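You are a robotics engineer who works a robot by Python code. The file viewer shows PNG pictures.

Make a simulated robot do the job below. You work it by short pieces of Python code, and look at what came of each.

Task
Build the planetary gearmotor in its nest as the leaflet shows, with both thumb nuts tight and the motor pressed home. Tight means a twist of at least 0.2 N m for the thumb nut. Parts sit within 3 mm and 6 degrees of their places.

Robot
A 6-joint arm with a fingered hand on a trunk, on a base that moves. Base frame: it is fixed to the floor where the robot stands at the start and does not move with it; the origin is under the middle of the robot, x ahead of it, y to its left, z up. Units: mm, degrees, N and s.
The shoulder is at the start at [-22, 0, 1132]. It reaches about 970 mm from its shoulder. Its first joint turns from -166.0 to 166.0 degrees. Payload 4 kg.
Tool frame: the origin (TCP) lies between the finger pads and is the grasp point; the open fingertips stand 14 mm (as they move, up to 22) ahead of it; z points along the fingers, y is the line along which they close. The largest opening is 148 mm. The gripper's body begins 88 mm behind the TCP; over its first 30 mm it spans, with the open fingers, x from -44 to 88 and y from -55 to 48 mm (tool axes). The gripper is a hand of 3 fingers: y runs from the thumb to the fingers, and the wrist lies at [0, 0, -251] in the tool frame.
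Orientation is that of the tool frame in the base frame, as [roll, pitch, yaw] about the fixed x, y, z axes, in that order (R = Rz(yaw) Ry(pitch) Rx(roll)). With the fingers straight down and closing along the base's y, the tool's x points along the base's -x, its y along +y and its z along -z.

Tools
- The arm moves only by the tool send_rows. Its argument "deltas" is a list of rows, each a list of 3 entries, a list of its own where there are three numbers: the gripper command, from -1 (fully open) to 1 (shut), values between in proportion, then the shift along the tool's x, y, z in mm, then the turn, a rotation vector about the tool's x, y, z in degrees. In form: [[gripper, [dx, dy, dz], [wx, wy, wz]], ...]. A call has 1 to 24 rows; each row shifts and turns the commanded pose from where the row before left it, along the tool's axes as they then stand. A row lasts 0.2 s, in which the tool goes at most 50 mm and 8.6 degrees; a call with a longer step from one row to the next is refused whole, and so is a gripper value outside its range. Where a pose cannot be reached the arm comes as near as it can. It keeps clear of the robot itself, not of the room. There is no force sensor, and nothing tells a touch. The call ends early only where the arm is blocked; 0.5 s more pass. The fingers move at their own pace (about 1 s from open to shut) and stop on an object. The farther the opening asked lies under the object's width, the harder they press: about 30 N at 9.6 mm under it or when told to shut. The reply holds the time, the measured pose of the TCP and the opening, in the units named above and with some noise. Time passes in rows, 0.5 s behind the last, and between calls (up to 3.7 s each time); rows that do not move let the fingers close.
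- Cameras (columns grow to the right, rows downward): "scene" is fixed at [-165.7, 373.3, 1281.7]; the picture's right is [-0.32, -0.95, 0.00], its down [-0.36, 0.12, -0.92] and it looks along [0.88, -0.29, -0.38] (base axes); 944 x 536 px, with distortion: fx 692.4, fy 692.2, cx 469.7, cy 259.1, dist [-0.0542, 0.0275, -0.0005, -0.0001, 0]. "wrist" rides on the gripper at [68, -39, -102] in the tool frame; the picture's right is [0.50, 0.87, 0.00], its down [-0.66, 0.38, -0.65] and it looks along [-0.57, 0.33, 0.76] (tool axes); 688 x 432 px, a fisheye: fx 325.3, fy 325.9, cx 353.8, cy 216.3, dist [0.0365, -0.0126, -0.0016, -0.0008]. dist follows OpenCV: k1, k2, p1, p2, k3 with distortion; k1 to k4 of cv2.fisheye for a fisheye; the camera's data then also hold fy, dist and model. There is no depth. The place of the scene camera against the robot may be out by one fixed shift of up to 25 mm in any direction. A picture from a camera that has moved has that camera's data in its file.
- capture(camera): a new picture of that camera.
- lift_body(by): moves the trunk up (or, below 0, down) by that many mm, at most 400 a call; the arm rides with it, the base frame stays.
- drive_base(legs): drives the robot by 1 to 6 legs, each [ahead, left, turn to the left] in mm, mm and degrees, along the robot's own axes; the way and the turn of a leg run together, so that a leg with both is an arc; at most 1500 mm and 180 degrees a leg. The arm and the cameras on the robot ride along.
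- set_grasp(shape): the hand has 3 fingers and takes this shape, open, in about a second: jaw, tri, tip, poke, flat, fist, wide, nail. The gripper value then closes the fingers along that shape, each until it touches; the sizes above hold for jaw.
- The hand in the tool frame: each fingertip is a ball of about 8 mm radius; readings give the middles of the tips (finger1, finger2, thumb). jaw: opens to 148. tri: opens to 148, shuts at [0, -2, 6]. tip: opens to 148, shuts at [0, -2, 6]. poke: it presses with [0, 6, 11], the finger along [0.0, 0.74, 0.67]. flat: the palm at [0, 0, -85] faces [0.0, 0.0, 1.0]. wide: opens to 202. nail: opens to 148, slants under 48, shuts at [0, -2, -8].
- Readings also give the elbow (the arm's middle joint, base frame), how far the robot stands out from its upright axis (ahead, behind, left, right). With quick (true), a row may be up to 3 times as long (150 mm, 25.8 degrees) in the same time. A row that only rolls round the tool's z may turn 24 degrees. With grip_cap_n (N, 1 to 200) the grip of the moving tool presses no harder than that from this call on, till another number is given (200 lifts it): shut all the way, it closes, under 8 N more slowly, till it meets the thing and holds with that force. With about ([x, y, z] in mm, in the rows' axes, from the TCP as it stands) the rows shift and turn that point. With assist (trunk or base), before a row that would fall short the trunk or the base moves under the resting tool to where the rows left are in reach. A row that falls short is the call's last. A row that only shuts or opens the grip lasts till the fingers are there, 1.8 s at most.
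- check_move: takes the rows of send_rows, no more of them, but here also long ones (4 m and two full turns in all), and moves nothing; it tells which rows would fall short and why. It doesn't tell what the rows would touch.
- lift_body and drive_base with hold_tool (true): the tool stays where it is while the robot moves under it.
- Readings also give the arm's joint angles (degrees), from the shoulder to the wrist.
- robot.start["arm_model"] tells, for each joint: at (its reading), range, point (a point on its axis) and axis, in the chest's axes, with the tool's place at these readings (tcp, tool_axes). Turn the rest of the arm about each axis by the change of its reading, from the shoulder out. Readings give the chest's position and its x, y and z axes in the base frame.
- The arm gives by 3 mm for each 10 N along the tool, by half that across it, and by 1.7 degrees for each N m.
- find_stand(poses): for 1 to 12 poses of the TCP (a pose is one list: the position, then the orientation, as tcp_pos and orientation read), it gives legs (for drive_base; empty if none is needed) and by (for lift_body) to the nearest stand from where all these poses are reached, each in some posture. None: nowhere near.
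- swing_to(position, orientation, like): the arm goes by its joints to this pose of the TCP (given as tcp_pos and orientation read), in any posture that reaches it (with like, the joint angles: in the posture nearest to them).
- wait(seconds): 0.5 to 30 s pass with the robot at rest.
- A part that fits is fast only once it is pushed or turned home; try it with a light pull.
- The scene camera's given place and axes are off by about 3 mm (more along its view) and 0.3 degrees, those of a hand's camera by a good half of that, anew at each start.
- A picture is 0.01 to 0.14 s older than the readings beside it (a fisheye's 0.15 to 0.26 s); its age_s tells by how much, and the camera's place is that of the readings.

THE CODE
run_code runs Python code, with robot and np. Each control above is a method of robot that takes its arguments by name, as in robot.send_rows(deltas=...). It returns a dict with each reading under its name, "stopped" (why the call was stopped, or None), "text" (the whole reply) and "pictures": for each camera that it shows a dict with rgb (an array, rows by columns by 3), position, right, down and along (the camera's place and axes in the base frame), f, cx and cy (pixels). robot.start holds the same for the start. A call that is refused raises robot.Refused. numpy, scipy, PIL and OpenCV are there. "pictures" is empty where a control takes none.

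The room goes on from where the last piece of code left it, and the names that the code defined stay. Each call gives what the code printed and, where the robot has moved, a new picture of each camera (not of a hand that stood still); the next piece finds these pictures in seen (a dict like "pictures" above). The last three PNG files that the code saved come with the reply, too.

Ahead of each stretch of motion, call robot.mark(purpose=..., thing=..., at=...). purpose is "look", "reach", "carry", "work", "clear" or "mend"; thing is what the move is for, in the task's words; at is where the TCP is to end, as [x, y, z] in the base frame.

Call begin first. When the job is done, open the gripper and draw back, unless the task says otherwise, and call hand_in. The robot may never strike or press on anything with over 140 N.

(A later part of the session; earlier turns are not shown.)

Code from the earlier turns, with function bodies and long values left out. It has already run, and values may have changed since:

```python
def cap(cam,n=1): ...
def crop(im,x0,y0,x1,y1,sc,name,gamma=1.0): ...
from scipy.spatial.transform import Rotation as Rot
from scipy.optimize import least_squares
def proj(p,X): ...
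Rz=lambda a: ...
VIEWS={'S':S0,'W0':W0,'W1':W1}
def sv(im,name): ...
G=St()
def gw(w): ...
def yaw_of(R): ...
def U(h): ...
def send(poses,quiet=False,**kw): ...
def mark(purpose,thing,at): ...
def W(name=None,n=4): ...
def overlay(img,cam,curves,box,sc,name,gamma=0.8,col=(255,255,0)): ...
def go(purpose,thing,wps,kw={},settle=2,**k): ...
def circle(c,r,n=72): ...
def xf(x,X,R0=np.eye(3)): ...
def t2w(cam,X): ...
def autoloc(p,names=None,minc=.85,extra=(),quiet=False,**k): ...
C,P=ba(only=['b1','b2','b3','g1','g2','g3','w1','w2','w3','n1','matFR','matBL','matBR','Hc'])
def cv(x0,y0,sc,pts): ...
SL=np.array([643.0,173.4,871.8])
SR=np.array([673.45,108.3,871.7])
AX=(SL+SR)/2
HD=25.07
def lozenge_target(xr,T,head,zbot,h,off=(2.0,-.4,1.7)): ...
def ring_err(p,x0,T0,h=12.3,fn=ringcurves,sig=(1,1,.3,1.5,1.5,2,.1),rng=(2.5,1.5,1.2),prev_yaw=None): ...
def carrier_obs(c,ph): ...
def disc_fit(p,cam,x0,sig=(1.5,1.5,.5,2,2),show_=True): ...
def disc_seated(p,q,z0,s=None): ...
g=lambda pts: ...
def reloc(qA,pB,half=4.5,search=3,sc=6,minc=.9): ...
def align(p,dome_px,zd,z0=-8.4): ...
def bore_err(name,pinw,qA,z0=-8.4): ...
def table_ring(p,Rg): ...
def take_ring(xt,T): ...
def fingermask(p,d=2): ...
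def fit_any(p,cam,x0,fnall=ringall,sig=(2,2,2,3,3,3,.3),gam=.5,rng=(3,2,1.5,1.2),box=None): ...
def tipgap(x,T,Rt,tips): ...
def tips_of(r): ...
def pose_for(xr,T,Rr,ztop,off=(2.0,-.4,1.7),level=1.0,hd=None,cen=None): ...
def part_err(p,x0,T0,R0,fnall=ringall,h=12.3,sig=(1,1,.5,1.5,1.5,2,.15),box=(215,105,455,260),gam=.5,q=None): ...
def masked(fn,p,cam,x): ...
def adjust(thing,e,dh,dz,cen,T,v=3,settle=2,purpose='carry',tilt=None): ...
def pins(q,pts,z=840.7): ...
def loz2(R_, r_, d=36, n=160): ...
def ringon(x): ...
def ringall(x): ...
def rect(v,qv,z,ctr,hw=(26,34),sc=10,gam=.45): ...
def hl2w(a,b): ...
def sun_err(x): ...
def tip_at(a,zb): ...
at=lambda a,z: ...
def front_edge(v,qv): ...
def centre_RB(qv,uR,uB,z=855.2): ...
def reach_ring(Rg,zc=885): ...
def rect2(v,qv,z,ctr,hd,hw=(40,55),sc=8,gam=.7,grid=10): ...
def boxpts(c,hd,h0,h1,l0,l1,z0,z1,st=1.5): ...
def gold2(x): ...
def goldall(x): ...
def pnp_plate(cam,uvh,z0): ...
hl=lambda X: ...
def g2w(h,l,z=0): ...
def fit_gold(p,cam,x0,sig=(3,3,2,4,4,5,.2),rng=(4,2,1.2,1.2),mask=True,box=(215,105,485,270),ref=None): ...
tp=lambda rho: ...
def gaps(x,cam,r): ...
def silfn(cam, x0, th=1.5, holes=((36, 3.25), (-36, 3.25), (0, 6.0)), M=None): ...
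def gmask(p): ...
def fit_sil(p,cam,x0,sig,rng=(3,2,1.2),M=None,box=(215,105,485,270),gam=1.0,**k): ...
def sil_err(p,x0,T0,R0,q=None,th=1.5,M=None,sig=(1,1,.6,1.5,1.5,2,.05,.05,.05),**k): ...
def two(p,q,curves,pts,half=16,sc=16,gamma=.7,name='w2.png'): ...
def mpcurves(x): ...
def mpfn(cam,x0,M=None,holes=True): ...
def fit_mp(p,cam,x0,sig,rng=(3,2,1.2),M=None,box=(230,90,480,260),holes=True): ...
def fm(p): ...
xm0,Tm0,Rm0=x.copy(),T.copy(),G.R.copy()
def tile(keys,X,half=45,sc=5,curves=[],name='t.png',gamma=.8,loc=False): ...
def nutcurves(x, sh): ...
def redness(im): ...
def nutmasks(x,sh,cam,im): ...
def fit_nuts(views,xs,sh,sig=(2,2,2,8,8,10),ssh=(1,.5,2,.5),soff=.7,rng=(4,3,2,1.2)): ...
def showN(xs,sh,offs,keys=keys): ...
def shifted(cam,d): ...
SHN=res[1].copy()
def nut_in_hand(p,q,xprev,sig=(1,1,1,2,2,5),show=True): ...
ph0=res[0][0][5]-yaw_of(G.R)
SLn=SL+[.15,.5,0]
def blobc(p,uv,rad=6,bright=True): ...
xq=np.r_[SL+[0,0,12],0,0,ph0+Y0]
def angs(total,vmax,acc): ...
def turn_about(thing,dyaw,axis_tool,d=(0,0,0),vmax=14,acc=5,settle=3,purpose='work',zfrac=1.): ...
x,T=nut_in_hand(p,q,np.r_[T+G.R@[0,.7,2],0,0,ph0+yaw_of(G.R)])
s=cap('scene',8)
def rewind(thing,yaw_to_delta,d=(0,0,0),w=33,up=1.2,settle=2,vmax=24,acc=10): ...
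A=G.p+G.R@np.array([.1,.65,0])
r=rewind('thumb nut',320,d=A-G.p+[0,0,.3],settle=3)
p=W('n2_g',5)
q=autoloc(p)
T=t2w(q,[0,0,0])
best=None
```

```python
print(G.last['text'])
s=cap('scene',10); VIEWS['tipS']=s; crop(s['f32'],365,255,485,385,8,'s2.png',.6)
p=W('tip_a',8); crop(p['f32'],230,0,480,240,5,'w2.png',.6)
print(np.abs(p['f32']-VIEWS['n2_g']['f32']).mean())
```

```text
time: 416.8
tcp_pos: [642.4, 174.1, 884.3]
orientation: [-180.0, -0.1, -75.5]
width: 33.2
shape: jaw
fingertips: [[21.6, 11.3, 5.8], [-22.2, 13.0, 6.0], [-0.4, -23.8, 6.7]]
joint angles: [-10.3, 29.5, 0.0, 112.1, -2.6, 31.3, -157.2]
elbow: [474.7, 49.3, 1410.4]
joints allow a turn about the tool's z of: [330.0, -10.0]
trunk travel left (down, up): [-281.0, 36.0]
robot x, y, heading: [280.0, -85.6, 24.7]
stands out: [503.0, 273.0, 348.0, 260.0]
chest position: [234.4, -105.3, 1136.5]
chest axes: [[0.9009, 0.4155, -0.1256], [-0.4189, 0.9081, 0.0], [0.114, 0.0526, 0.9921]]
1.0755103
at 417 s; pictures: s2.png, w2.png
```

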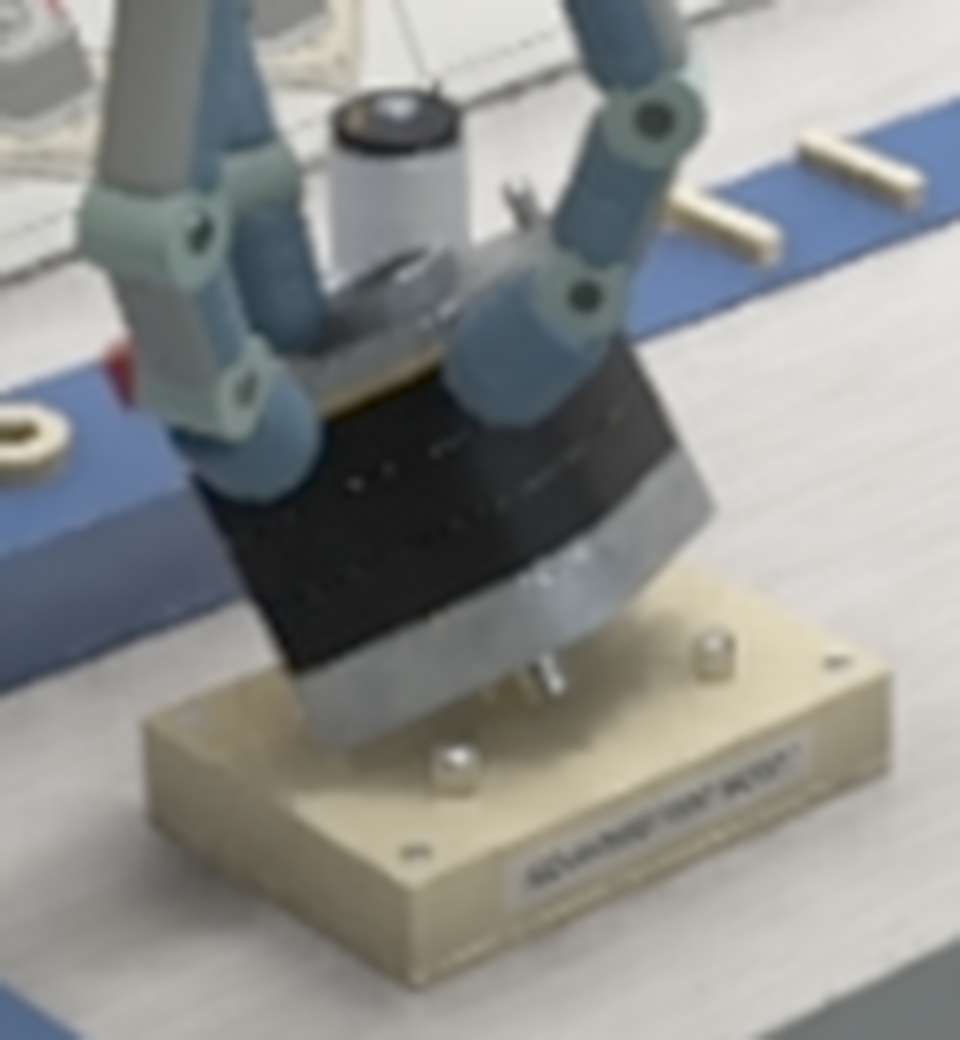

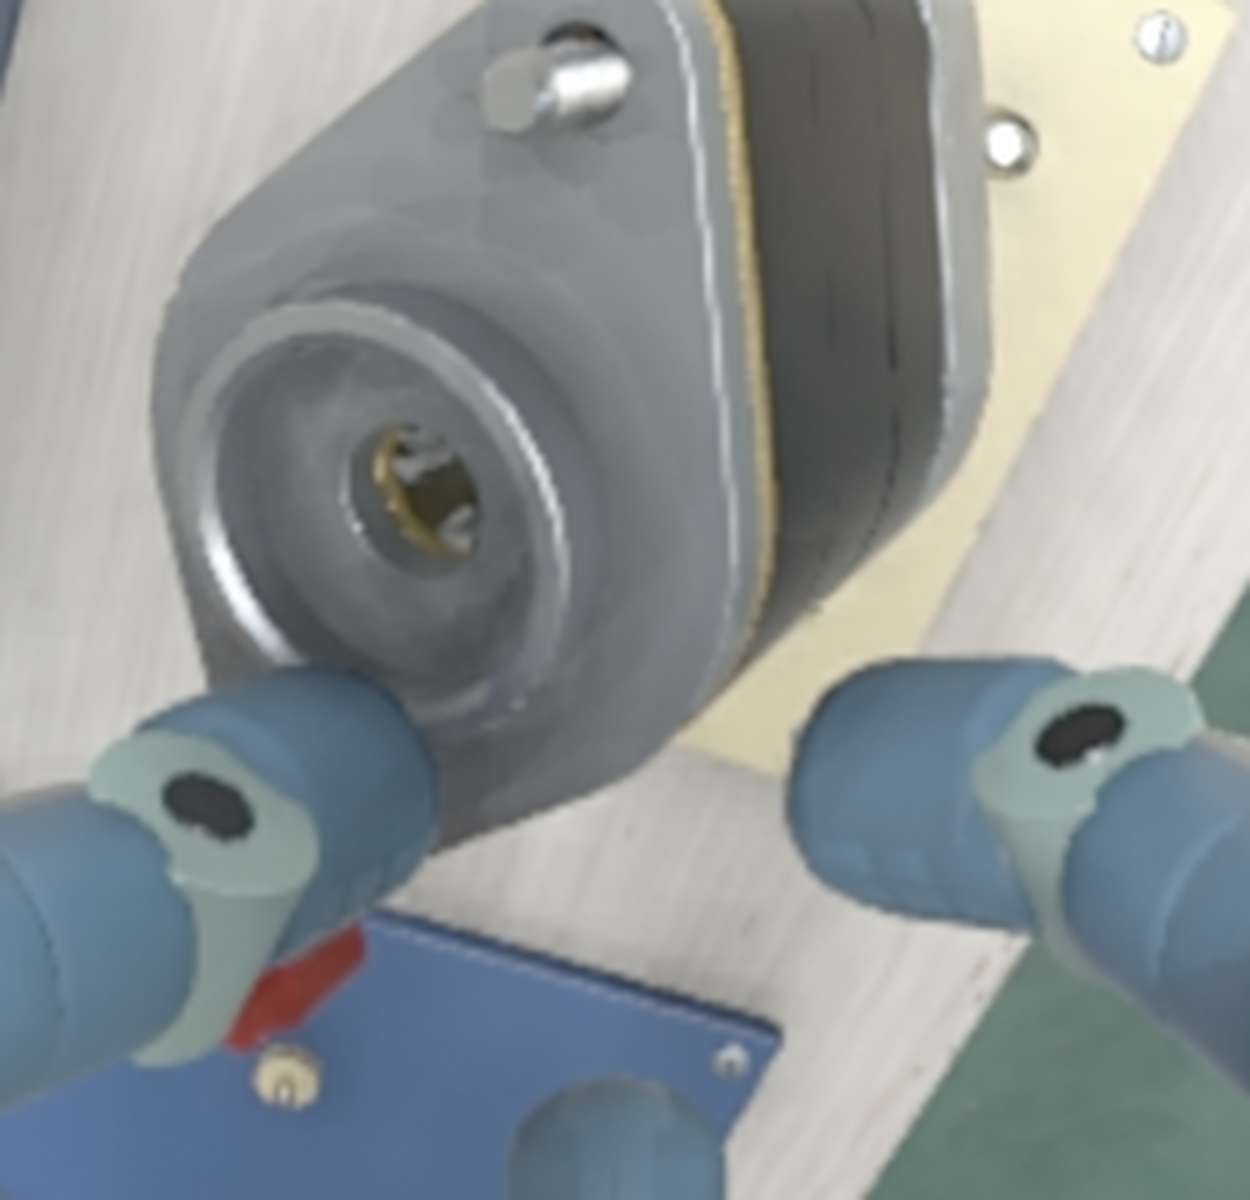

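```python
q=autoloc(p)
pts=cv(230,0,5,[(512,90),(583,72),(410,498),(378,510)])
X=np.array([[0,-36,9.8],[0,-36,0],[0,0,0],[0,0,6.3]])
sS=cv(365,255,8,[(513,190),(385,268)]); XS=np.array([[0,-36,9.8],[0,0,6.3]])
x0=np.r_[675,162,865,-18,18,25]
f=lambda x:np.r_[(proj(q,xf(x,X))-pts).ravel(),(proj(C['S'],xf(x,XS))-sS).ravel()*[2,2,.7,.7],(x-x0)/30]
x=least_squares(f,x0).x; print(x,f(x).round(1))
def stackcurves(x):
    xx=np.r_[x[:6],xm0[6:]]; L=mpcurves(xx)
    O=loz2(26.9,7.9)
    return [L[0],L[4],L[5],xf(x,circle((0,0,0),6,30)),xf(x,circle((0,-36,9.8),2.2,16)),xf(x,O-[0,0,7.3]),xf(x,O-[0,0,46.4]),xf(x,O-[0,0,60.2])]
overlay(p['f32'],q,[c_[::2] for c_ in stackcurves(x)],(230,0,480,240),5,'w2.png',gamma=.6)
overlay(s['f32'],C['S'],[c_[::3] for c_ in stackcurves(x)],(365,255,485,385),8,'s2.png',gamma=.6)
```

```text
loc shift [0.36 0.1  0.55] [-0.04 -0.06  0.  ] {'bsFL': 0.1, 'matFR': 0.08}
[678.86 160.19 866.11 -14.35  19.69  19.9 ] [ 0.3 -0.5  0.  -0.3  1.  -1.3 -1.2  2.   0.2 -0.3 -2.1  2.4  0.1 -0.1  0.   0.1  0.1 -0.2]
at 417 s; pictures: w2.png, s2.png
```

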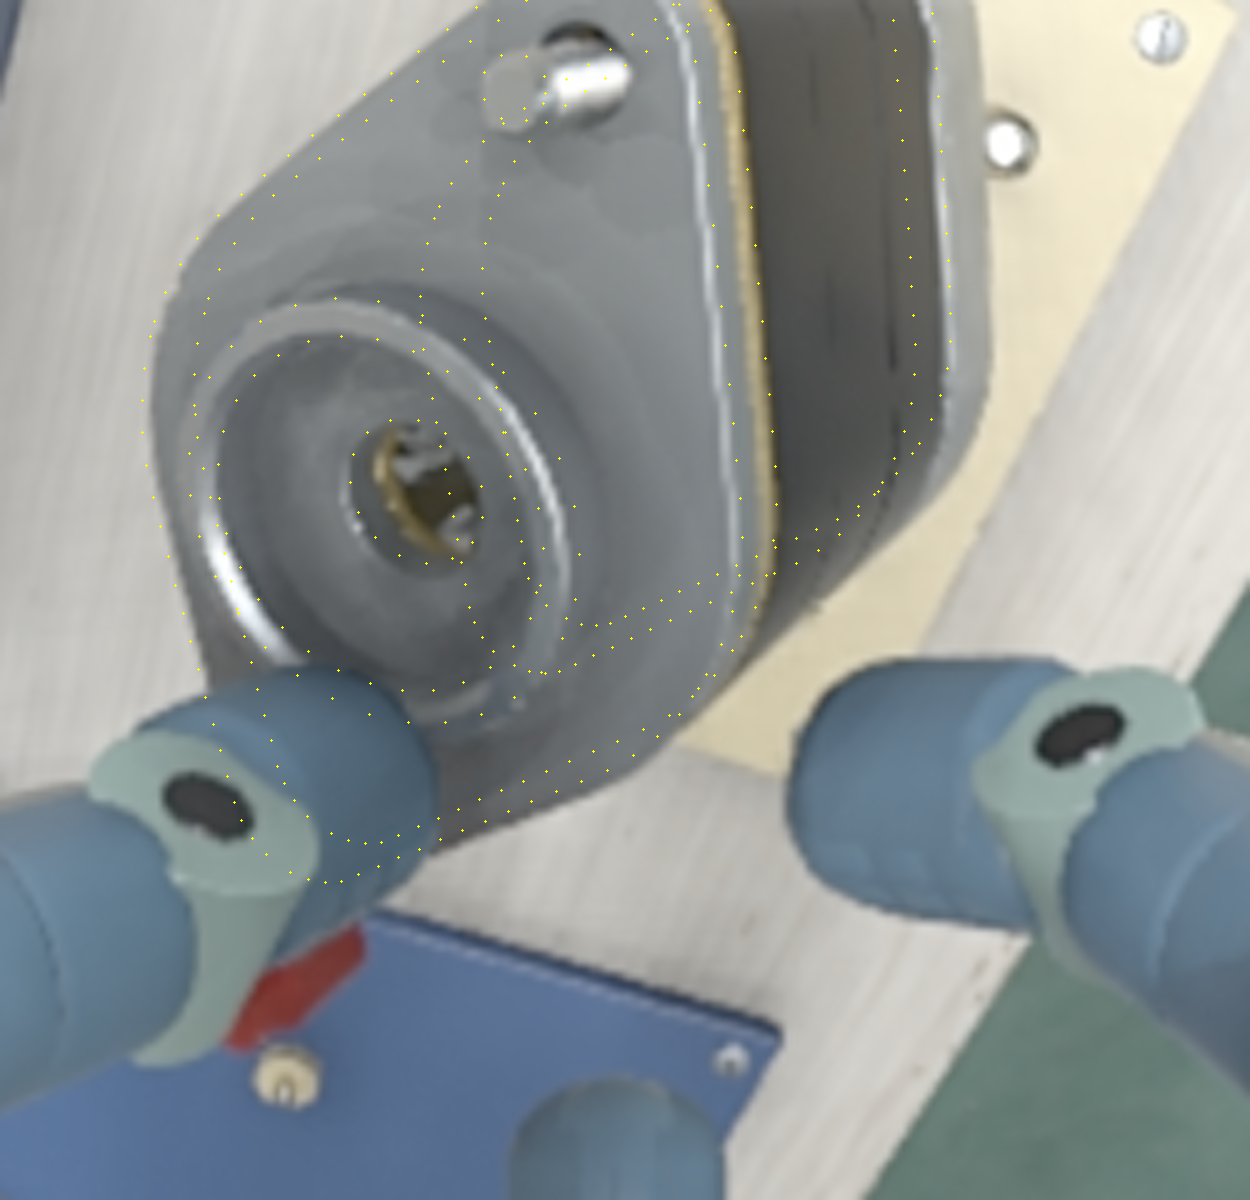

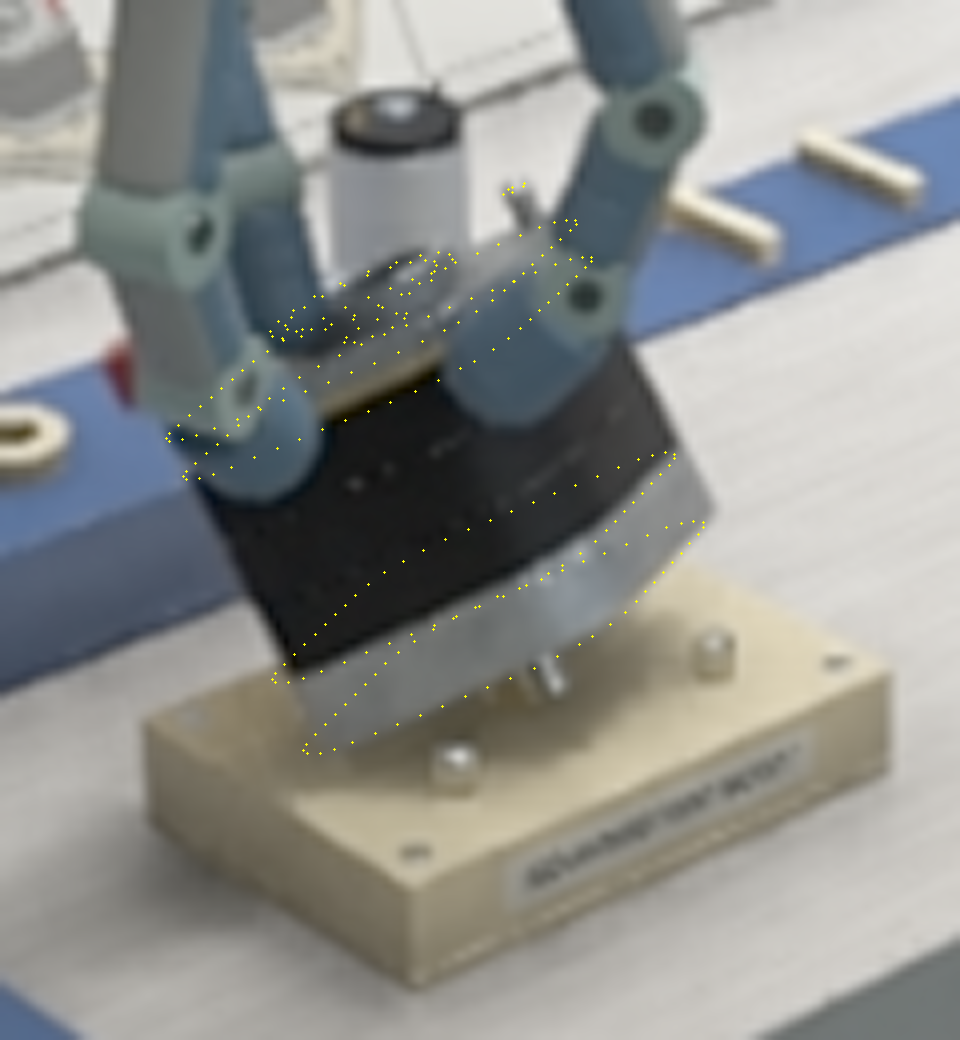

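```python
from scipy.spatial import cKDTree
O=loz2(26.9,7.9); Od=np.vstack([O+(np.roll(O,-1,0)-O)*k/6 for k in range(6)])
def cdist(cam,x,curve,uv):
    U_=proj(cam,xf(x,curve)); return cKDTree(U_).query(uv)[0]
Wc=lambda L:cv(230,0,5,L); Sc=lambda L:cv(365,255,8,L)
items=[(q,Od,Wc([(480,3),(350,110),(220,218),(165,315),(153,420),(170,545),(205,680)]),1),
 (q,Od-[0,0,.3],Wc([(690,60),(703,200),(722,400),(735,560)]),1),
 (q,Od-[0,0,7.0],Wc([(742,60),(757,250),(774,450),(776,540),(762,610)]),.7),
 (q,Od-[0,0,60.0],Wc([(980,30),(987,200),(992,340),(975,440)]),1),
 (q,Od-[0,0,46.6],Wc([(928,30),(940,200),(950,350)]),.7),
 (q,circle((0,0,6.3),14.3,300),Wc([(215,460),(255,358),(330,335),(430,378),(510,460),(545,560),(530,650),(440,703),(250,600)]),1),
 (q,circle((0,0,0),6.1,200),Wc([(348,490),(400,425),(465,470),(470,555),(420,570)]),.7),
 (C['S'],Od-[0,0,46.5],Sc([(300,678),(430,625),(560,555),(675,447)]),2),
 (C['S'],Od-[0,0,60.2],Sc([(340,753),(450,705),(600,630),(712,513)]),2)]
def f(x):
    L=[cdist(c_,x,cu,uv)*w_ for c_,cu,uv,w_ in items]
    return np.r_[np.concatenate(L),(proj(q,xf(x,X[:1]))-pts[:1]).ravel(),(proj(C['S'],xf(x,XS[:1]))-sS[:1]).ravel()]
x1=x.copy()
best=None
for dx in ([0,0,0,0,0,0],[0,0,0,-2,3,0],[0,0,1,-3,2,0]):
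    r_=least_squares(f,x+dx,loss='soft_l1',diff_step=None,x_scale=1,jac='3-point'); 
    from scipy.optimize import minimize
    r2=minimize(lambda y:np.sum(np.sqrt(1+f(y)**2)),r_.x,method='Powell')
    print(r2.x.round(2),r2.fun-len(f(x)))
    if best is None or r2.fun<best.fun: best=r2
xt=best.x; Rt=Rot.from_rotvec(np.radians(xt[3:6])).as_matrix(); print('normal',Rt[:,2],'tilt',np.degrees(np.arccos(Rt[2,2])),'dir',np.degrees(np.arctan2(Rt[1,2],Rt[0,2])))
B=xf(xt,Od-[0,0,60.2]); print('lowest',B[B[:,2].argmin()],'bottom centre',xf(xt,[[0,0,-60.2]]),'ears',xf(xt,[[0,36,-60.2],[0,-36,-60.2]]))
overlay(p['f32'],q,[c_[::2] for c_ in stackcurves(xt)],(230,0,480,240),5,'w2.png',gamma=.6)
overlay(s['f32'],C['S'],[c_[::3] for c_ in stackcurves(xt)],(365,255,485,385),8,'s2.png',gamma=.6)
T=t2w(q,[0,0,0]); tips=np.array([t2w(q,t) for t in tips_of(G.last)]); print(T,tips,'in stack frame',((tips-xt[:3])@Rt).round(1))
print({k:np.round(v,1) for k,v in P.items()})
```

```text
[678.74 160.05 867.62 -17.05  22.73  19.32] 19.763509553503795
[678.63 160.27 867.07 -16.03  23.61  19.2 ] 20.539507700249786
[678.74 159.98 867.65 -16.97  22.76  19.56] 19.82819536547983
normal [0.32 0.34 0.88] tilt 28.277851882543647 dir 46.73186530640463
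lowest [675.94 156.04 801.87] bottom centre [[659.19 139.29 814.61]] ears [[645.7  171.75 806.86]
 [672.68 106.82 822.35]]
[643.29 173.61 884.95] [[637.79 149.88 879.1 ]
 [625.12 191.84 878.97]
 [666.22 180.   878.27]] in stack frame [[-43.1   3.7  -6.7]
 [-43.1  46.3   3.5]
 [-10.2  20.4  12.2]]
{'nh': array([658.3, 141.3, 801.5]), 'nsFL': array([610.1, 172.6, 801.7]), 'nsFR': array([649.5,  85.1, 801.7]), 'nsBL': array([666.7, 198.2, 801.7]), 'nsBR': array([706. , 110.5, 801.9]), 'nbFR': array([646.1,  76.5, 780.7]), 'nbFL': array([602.1, 174.8, 780.4]), 'pFL': array([629.1, 160.2, 807.8]), 'pFR': array([653.3, 106.5, 807.7]), 'pBL': array([663. , 175.6, 807.6]), 'pBR': array([687.1, 121.6, 807.8]), 'bsFR': array([781.5, 103.9, 809.6]), 'bsFL': array([710.1, 262.6, 809.6]), 'hc': array([701.2,   0.2, 791.3]), 'hsL': array([684.7,  32.3, 793.9]), 'hsR': array([717.9, -31.5, 793.3]), 'htL': array([684.8,  32.2, 848.9]), 'htR': array([717.7, -31.9, 849.8]), 'rAL': array([759.7,  62.6, 792.8]), 'rBL': array([815.9, -37.4, 792.7]), 'rBR': array([ 848.4, -101.9,  791.4]), 'rCL': array([733. , -70.5, 792.5]), 'rCR': array([ 751.5, -140.8,  792.5]), 'gc': array([857. ,  65.8, 791.6]), 'gR': array([872.5,  33.2, 791.7]), 'gL': array([842.3,  98.5, 792.1]), 'mL': array([882.8,   9.2, 795. ]), 'mR': array([912.6, -56.2, 794.9]), 'w3': array([675.4, 294.7, 794.7]), 'bush': array([703.6, 315.5, 803.1]), 'n2': array([681.2, 365.9, 804.3]), 'matFR': array([567.5, 225.6, 785.8]), 'g3': array([611.5, 299.2, 794.6]), 'b3': array([589.4, 257.3, 794.6]), 'b2': array([558.7, 296.6, 796.7]), 'g2': array([579.1, 337.1, 794.6]), 'g1': array([572.8, 377.4, 798.7]), 'b1': array([540.9, 368.3, 794.9]), 'w2': array([622.7, 357.7, 794.7]), 'n1': array([665.7, 400.8, 802.2]), 'w1': array([614.7, 396.3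, 798.7]), 'Hc': array([657.8, 140.7, 813.7]), 'HsL': array([642.8, 173.1, 816.4]), 'HtR': array([673.1, 108.4, 871.5]), 'HtL': array([643. , 173. , 871.6]), 'c1a': array([727.7, 264.4, 828.7]), 'c1b': array([738. , 243.5, 828. ]), 'c1c': array([749.6, 262. , 829.9]), 'c2a': array([745.2, 213. , 828.8]), 'c2b': array([766.1, 200.6, 827.4]), 'c2c': array([766.2, 223.9, 827.4]), 'c3a': array([767.9, 161.1, 828.3]), 'c3b': array([791.3, 162.5, 827.6]), 'c3c': array([778.3, 181.7, 827.8]), 'matFL': array([500.9, 373.3, 786. ]), 'matBR': array([734.7, 301.6, 786.9]), 'matBL': array([671. , 450.4, 785.5])}
at 417 s; pictures: w2.png, s2.png
```

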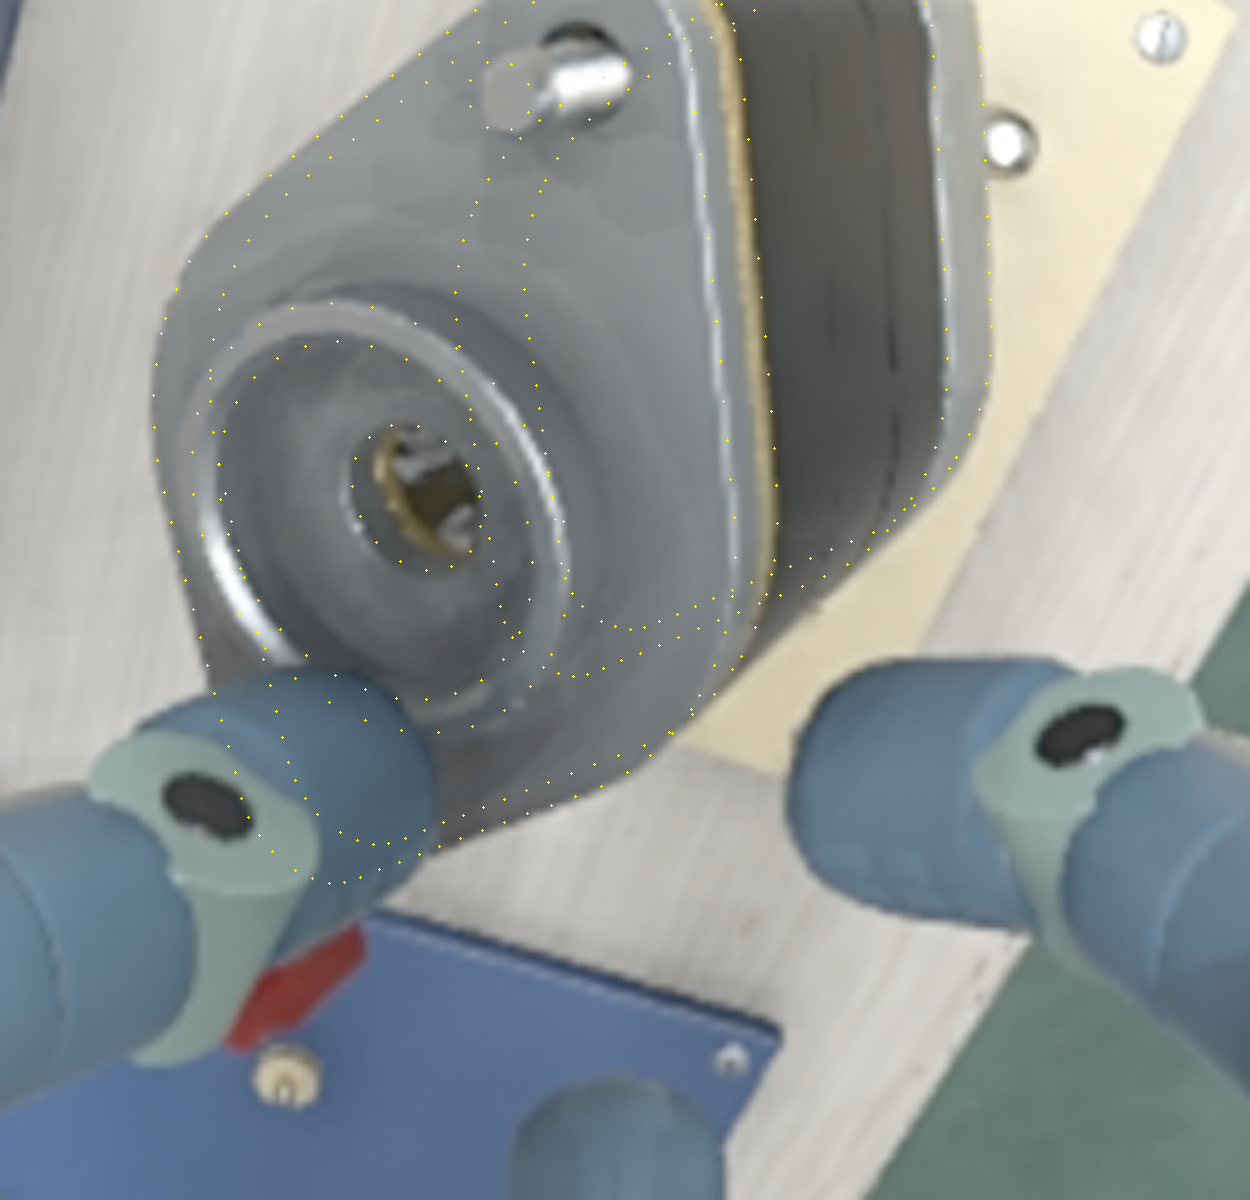

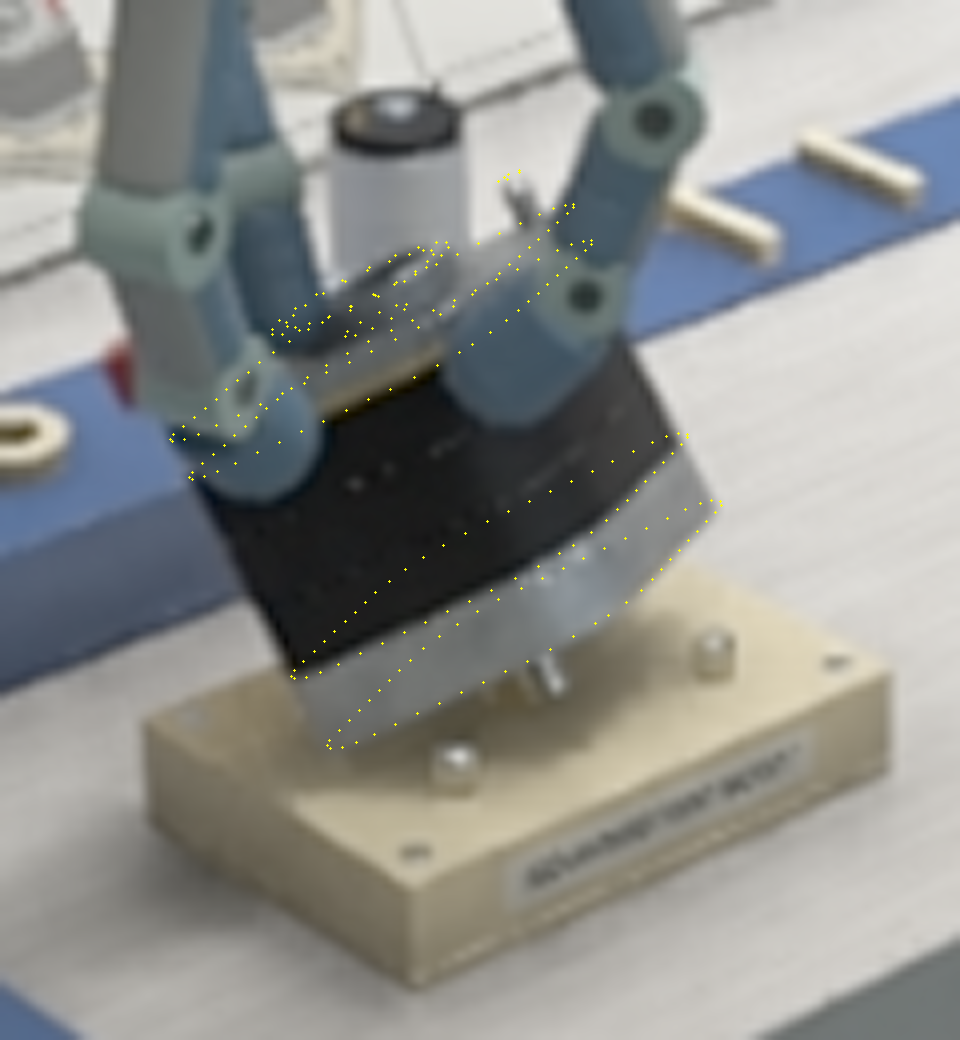

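```python
ax=np.cross(Rt[:,2],[0,0,1.]); ang=np.arccos(Rt[2,2]); ax/=np.linalg.norm(ax); Rl=Rot.from_rotvec(ax*ang).as_matrix()@Rt; print('level heading',np.degrees(np.arctan2(Rl[1,0],Rl[0,0])))
Bp=xf(xt,Od-[0,0,60.2]); piv=Bp[Bp[:,2].argmin()]; print('centre if levelled',piv+Rot.from_rotvec(ax*ang).as_matrix()@(xf(xt,[[0,0,-60.2]])[0]-piv))
for k in ('pFL','pFR','pBL','pBR'):
    l=(P[k]-xt[:3])@Rt+[0,0,60.2]; print(k,l.round(1),'dist to outline',np.linalg.norm(Od[:,:2]-l[:2],axis=1).min().round(1),'nominal',np.linalg.norm(Od[:,:2]-(Rz(-HD)@(P[k]-np.r_[AX[:2],0]))[:2],axis=1).min().round(1))
L=[]
for k,v in VIEWS.items():
    if k in C and v['rgb'].shape[1]==688:
        uv=proj(C[k],P['nh'][None])[0]; L.append((k,uv.round(0).tolist(),round(np.linalg.norm(C[k]['position']-P['nh']))))
print(L)
ims=[]
for k,uv,d in L[:6]:
    u=np.clip(np.array(uv).astype(int),70,[688-70,432-70]); im=overlay(VIEWS[k]['f32'],C[k],[circle(P['nh'],6,20)],(u[0]-70,u[1]-70,u[0]+70,u[1]+70),3,None); ims.append(im)
sv(np.vstack([np.hstack(ims[:3]),np.hstack(ims[3:6])]),'t.png')
```

```text
level heading 19.727553408902992
centre if levelled [656.99 136.95 801.87]
pFL [-17.8  31.6  -8.6] dist to outline 4.9 nominal 4.3
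pFR [-10.7 -25.9 -19.3] dist to outline 4.2 nominal 4.5
pBL [15.7 32.8  7.6] dist to outline 3.7 nominal 4.8
pBR [ 22.5 -24.9  -3. ] dist to outline 5.4 nominal 4.0
[('W0', [437.0, 316.0], 636), ('W1', [487.0, 223.0], 470), ('W2', [416.0, 274.0], 282), ('W3', [423.0, 350.0], 245), ('W5', [357.0, 160.0], 152), ('W6', [360.0, 165.0], 145), ('W7', [203.0, -174.0], 188), ('W10', [354.0, 158.0], 157), ('W11', [160.0, -49.0], 187), ('W12', [356.0, 139.0], 175), ('W13', [356.0, 162.0], 155), ('W14', [180.0, 266.0], 229)]
at 417 s; pictures: t.png
```

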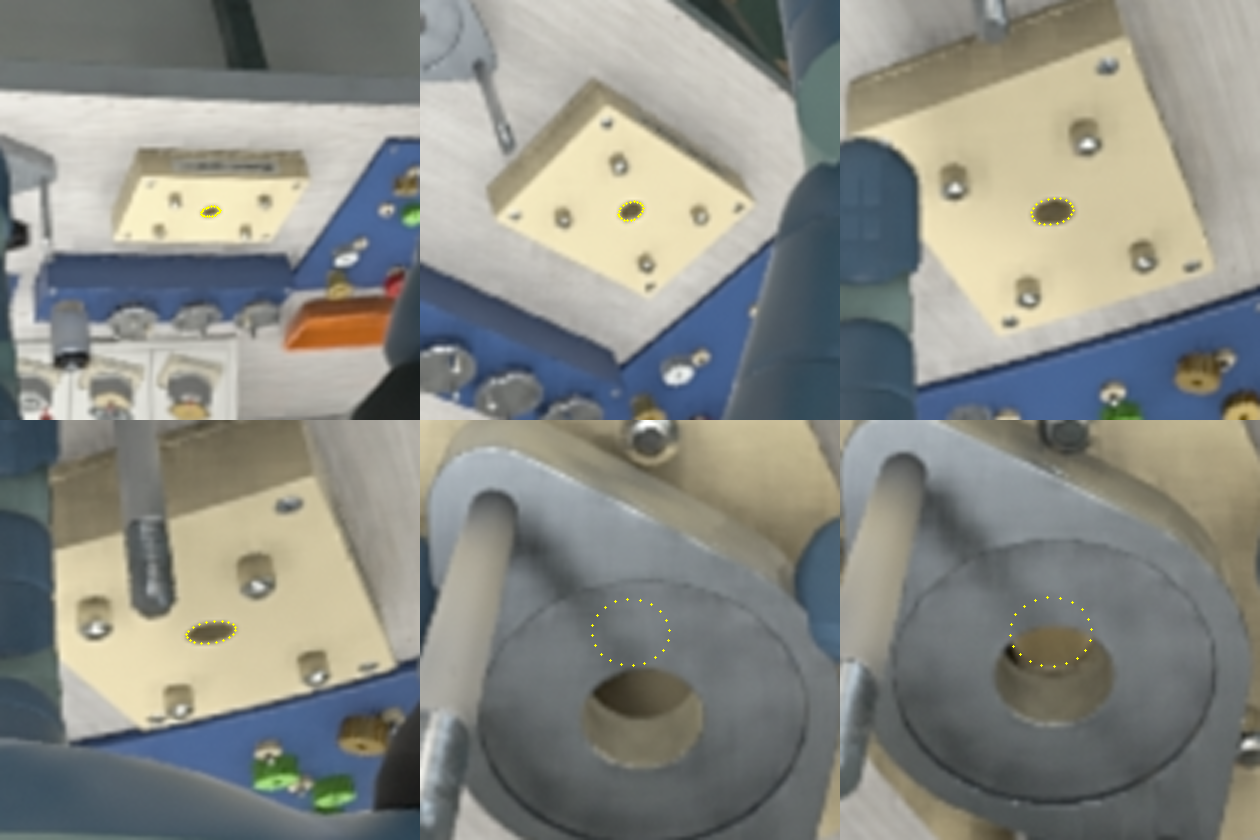

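```python
s=cap('scene',16)
cur=[xf(xt,circle((0,0,-60.2-z_),3,12)) for z_ in (0,5,10,15)]+[circle(P['nh'],6,24)]+[circle(P[k],3.5,12) for k in ('pFL','pFR')]
a=overlay(s['f32'],C['S'],cur,(410,322,462,358),22,None,gamma=.8); b=overlay(s['f32'],C['S'],[],(410,322,462,358),22,None,gamma=.8)
sv(np.vstack([a,b]),'s2.png')
print([k for k in VIEWS])
```

```text
['S', 'W0', 'W1', 'W2', 'W3', 'W5', 'W6', 'W7', 'W8', 'W10', 'W11', 'W12', 'W13', 'W14', 'mend0', 'mend1', 'b3g', 'b3l', 'b3d', 'b3g2', 'b3l2', 'tmp', 'b3g3', 'b3g4', 'b3l3', 'nail28', 'nd', 'nd2', 'ng', 'ng2', 'nl', 'h1', 'h1b', 'h1c', 'b2h', 'b2g', 'b2f', 'b2l', 'h2', 'b2s', 'b2t', 'b2t2', 'b2f2', 't1', 't2', 't3', 't4', 'h2_0', 'h2_1', 'h2b', 'pre', 'h2c', 'b1_at', 'held', 'h3', 'h3b', 'h3b2', 'h3c', 'rA', 'rA2', 'rA3', 'rA4', 'rA5', 'rA6', 'rA7', 'rA8', 'c2h', 'c2g', 'c2n', 'c2n2', 'c2n3', 'c2r', 'g3_at', 'g1h', 'g1b', 'g1c', 'g2_at', 'g2h', 'g2l', 'g2d', 'g1_at', 'g1l', 'g1m', 'g1d', 'ring_h', 'rC_h', 'ring_g', 'r2a', 'r2b', 'r2c', 'r2d', 'r2e', 'r2f', 'r2g', 'r2h', 'r2i', 'r2j', 'c3h', 'c3g', 'c3n', 'c3n2', 'c3r', 'w3_at', 'w3h', 'w3l', 'w3d', 'w1_at', 'w1held', 'w1h', 'w1l', 'w1d', 'w1m0', 'w1m1', 'w2_at', 'w2h', 'w2l', 'w2m', 'w2n', 'w2o', 'rB_h', 'r3a', 'r3b', 'r3c', 'r3d', 'r3e', 'gp_h', 'gp_g', 'gp_o', 'gp_p', 'gp_g2', 'gp_l', 'gp_d', 'gp_e', 'gp_f', 'gp_i', 'gp_j', 'gp_k', 'mp_a', 'mp_b', 'mp_c', 'mp_d', 'mp_e', 'mp_f', 'n2_a', 'n2_b', 'n2_c', 'n2_d', 'n2_e', 'n2_f', 'n2_g', 'tipS', 'tip_a']
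at 417 s; pictures: s2.png
```

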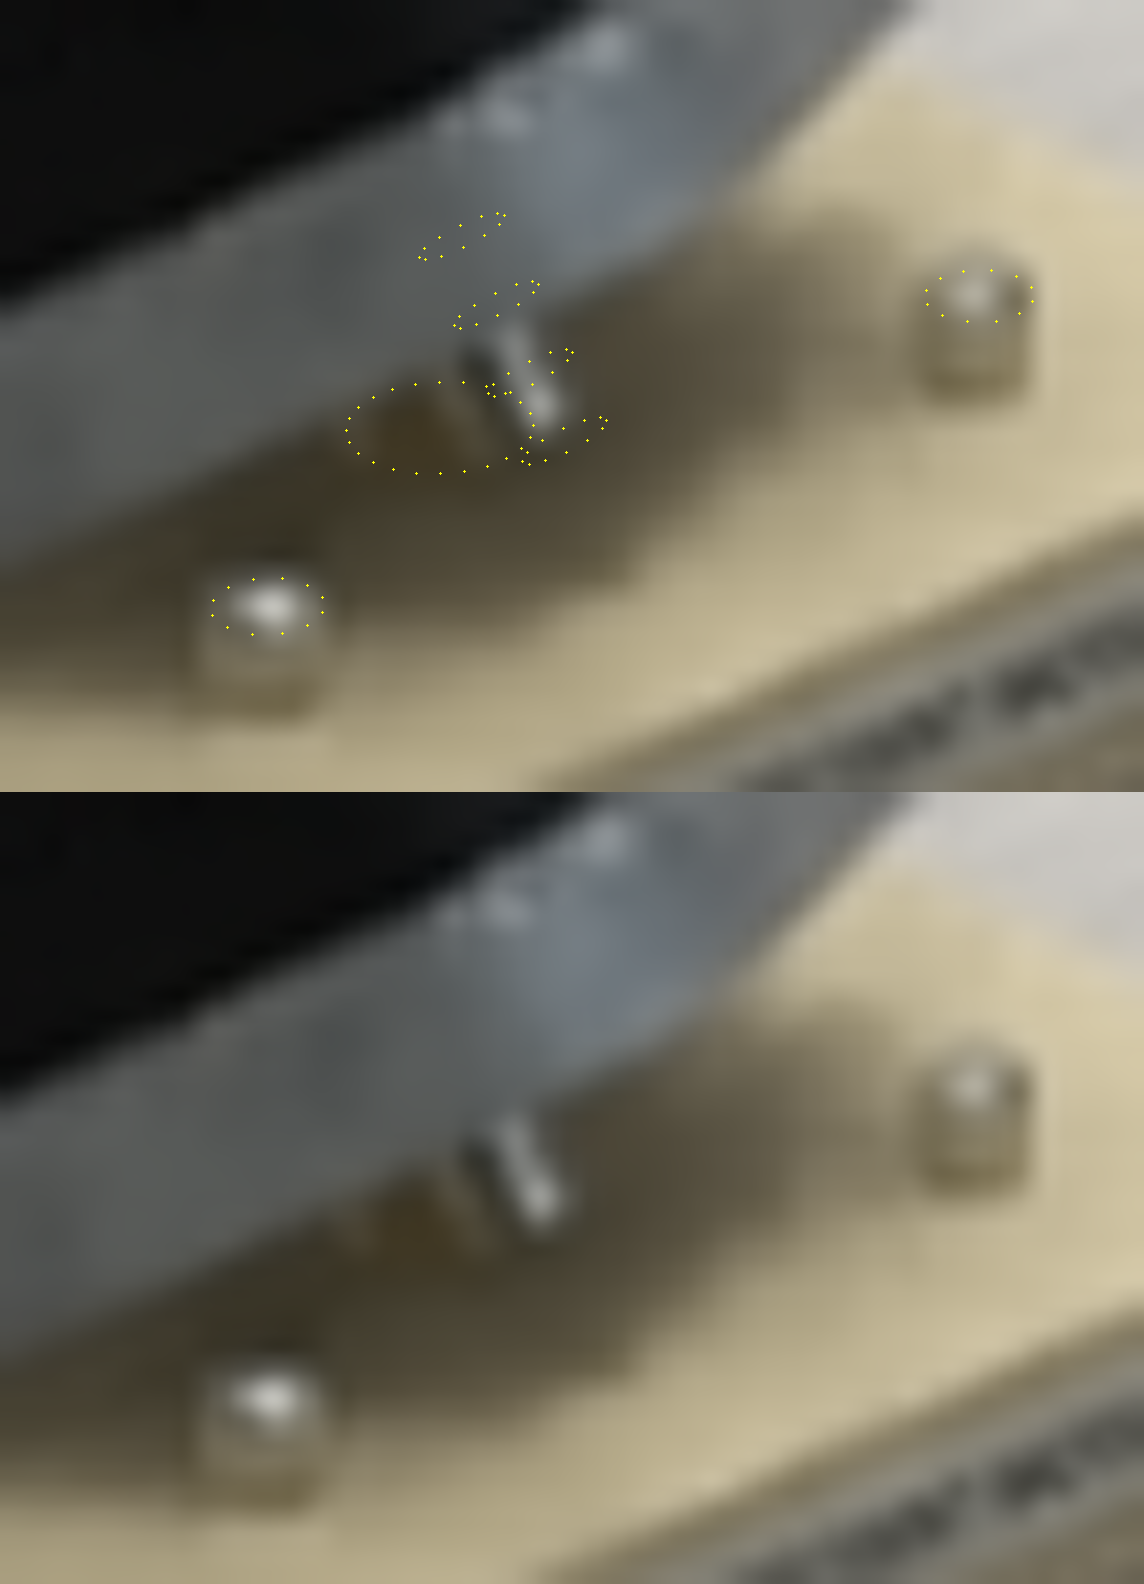

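```python
xt0=xt.copy(); sT=s
r=go('mend','gearbox',[dict(p=G.p+4*U(222)+[0,0,.8],v=.9)],settle=3,acc=2)
p=W('tip_b',6); q=autoloc(p); s=cap('scene',10)
overlay(p['f32'],q,[c_[::2] for c_ in stackcurves(xt0)],(210,0,460,240),5,'w2.png',gamma=.6)
overlay(s['f32'],C['S'],[c_[::3] for c_ in stackcurves(xt0)],(365,255,485,385),8,'s2.png',gamma=.6)
```

```text
t 418.6 tcp [640.5 170.7 884.4] cmd [638.58 171.5  883.31] err [ 1.92 -0.8   1.09] rot err [ 0.  -0.   0.6] yaw 284.0 w 33.6 stopped None
   tips [[21.6, 11.3, 5.8], [-22.2, 13.0, 6.0], [-0.1, -25.0, 5.9]] q [-10.2, 29.0, 0.0, 112.9, -2.6, 31.0, -157.4]
  loc shift [0.71 0.11 0.89] [-0.   -0.09 -0.09] {'bsFL': 0.19, 'matFR': 0.12}
at 419 s; pictures: scene, wrist, w2.png, s2.png
```

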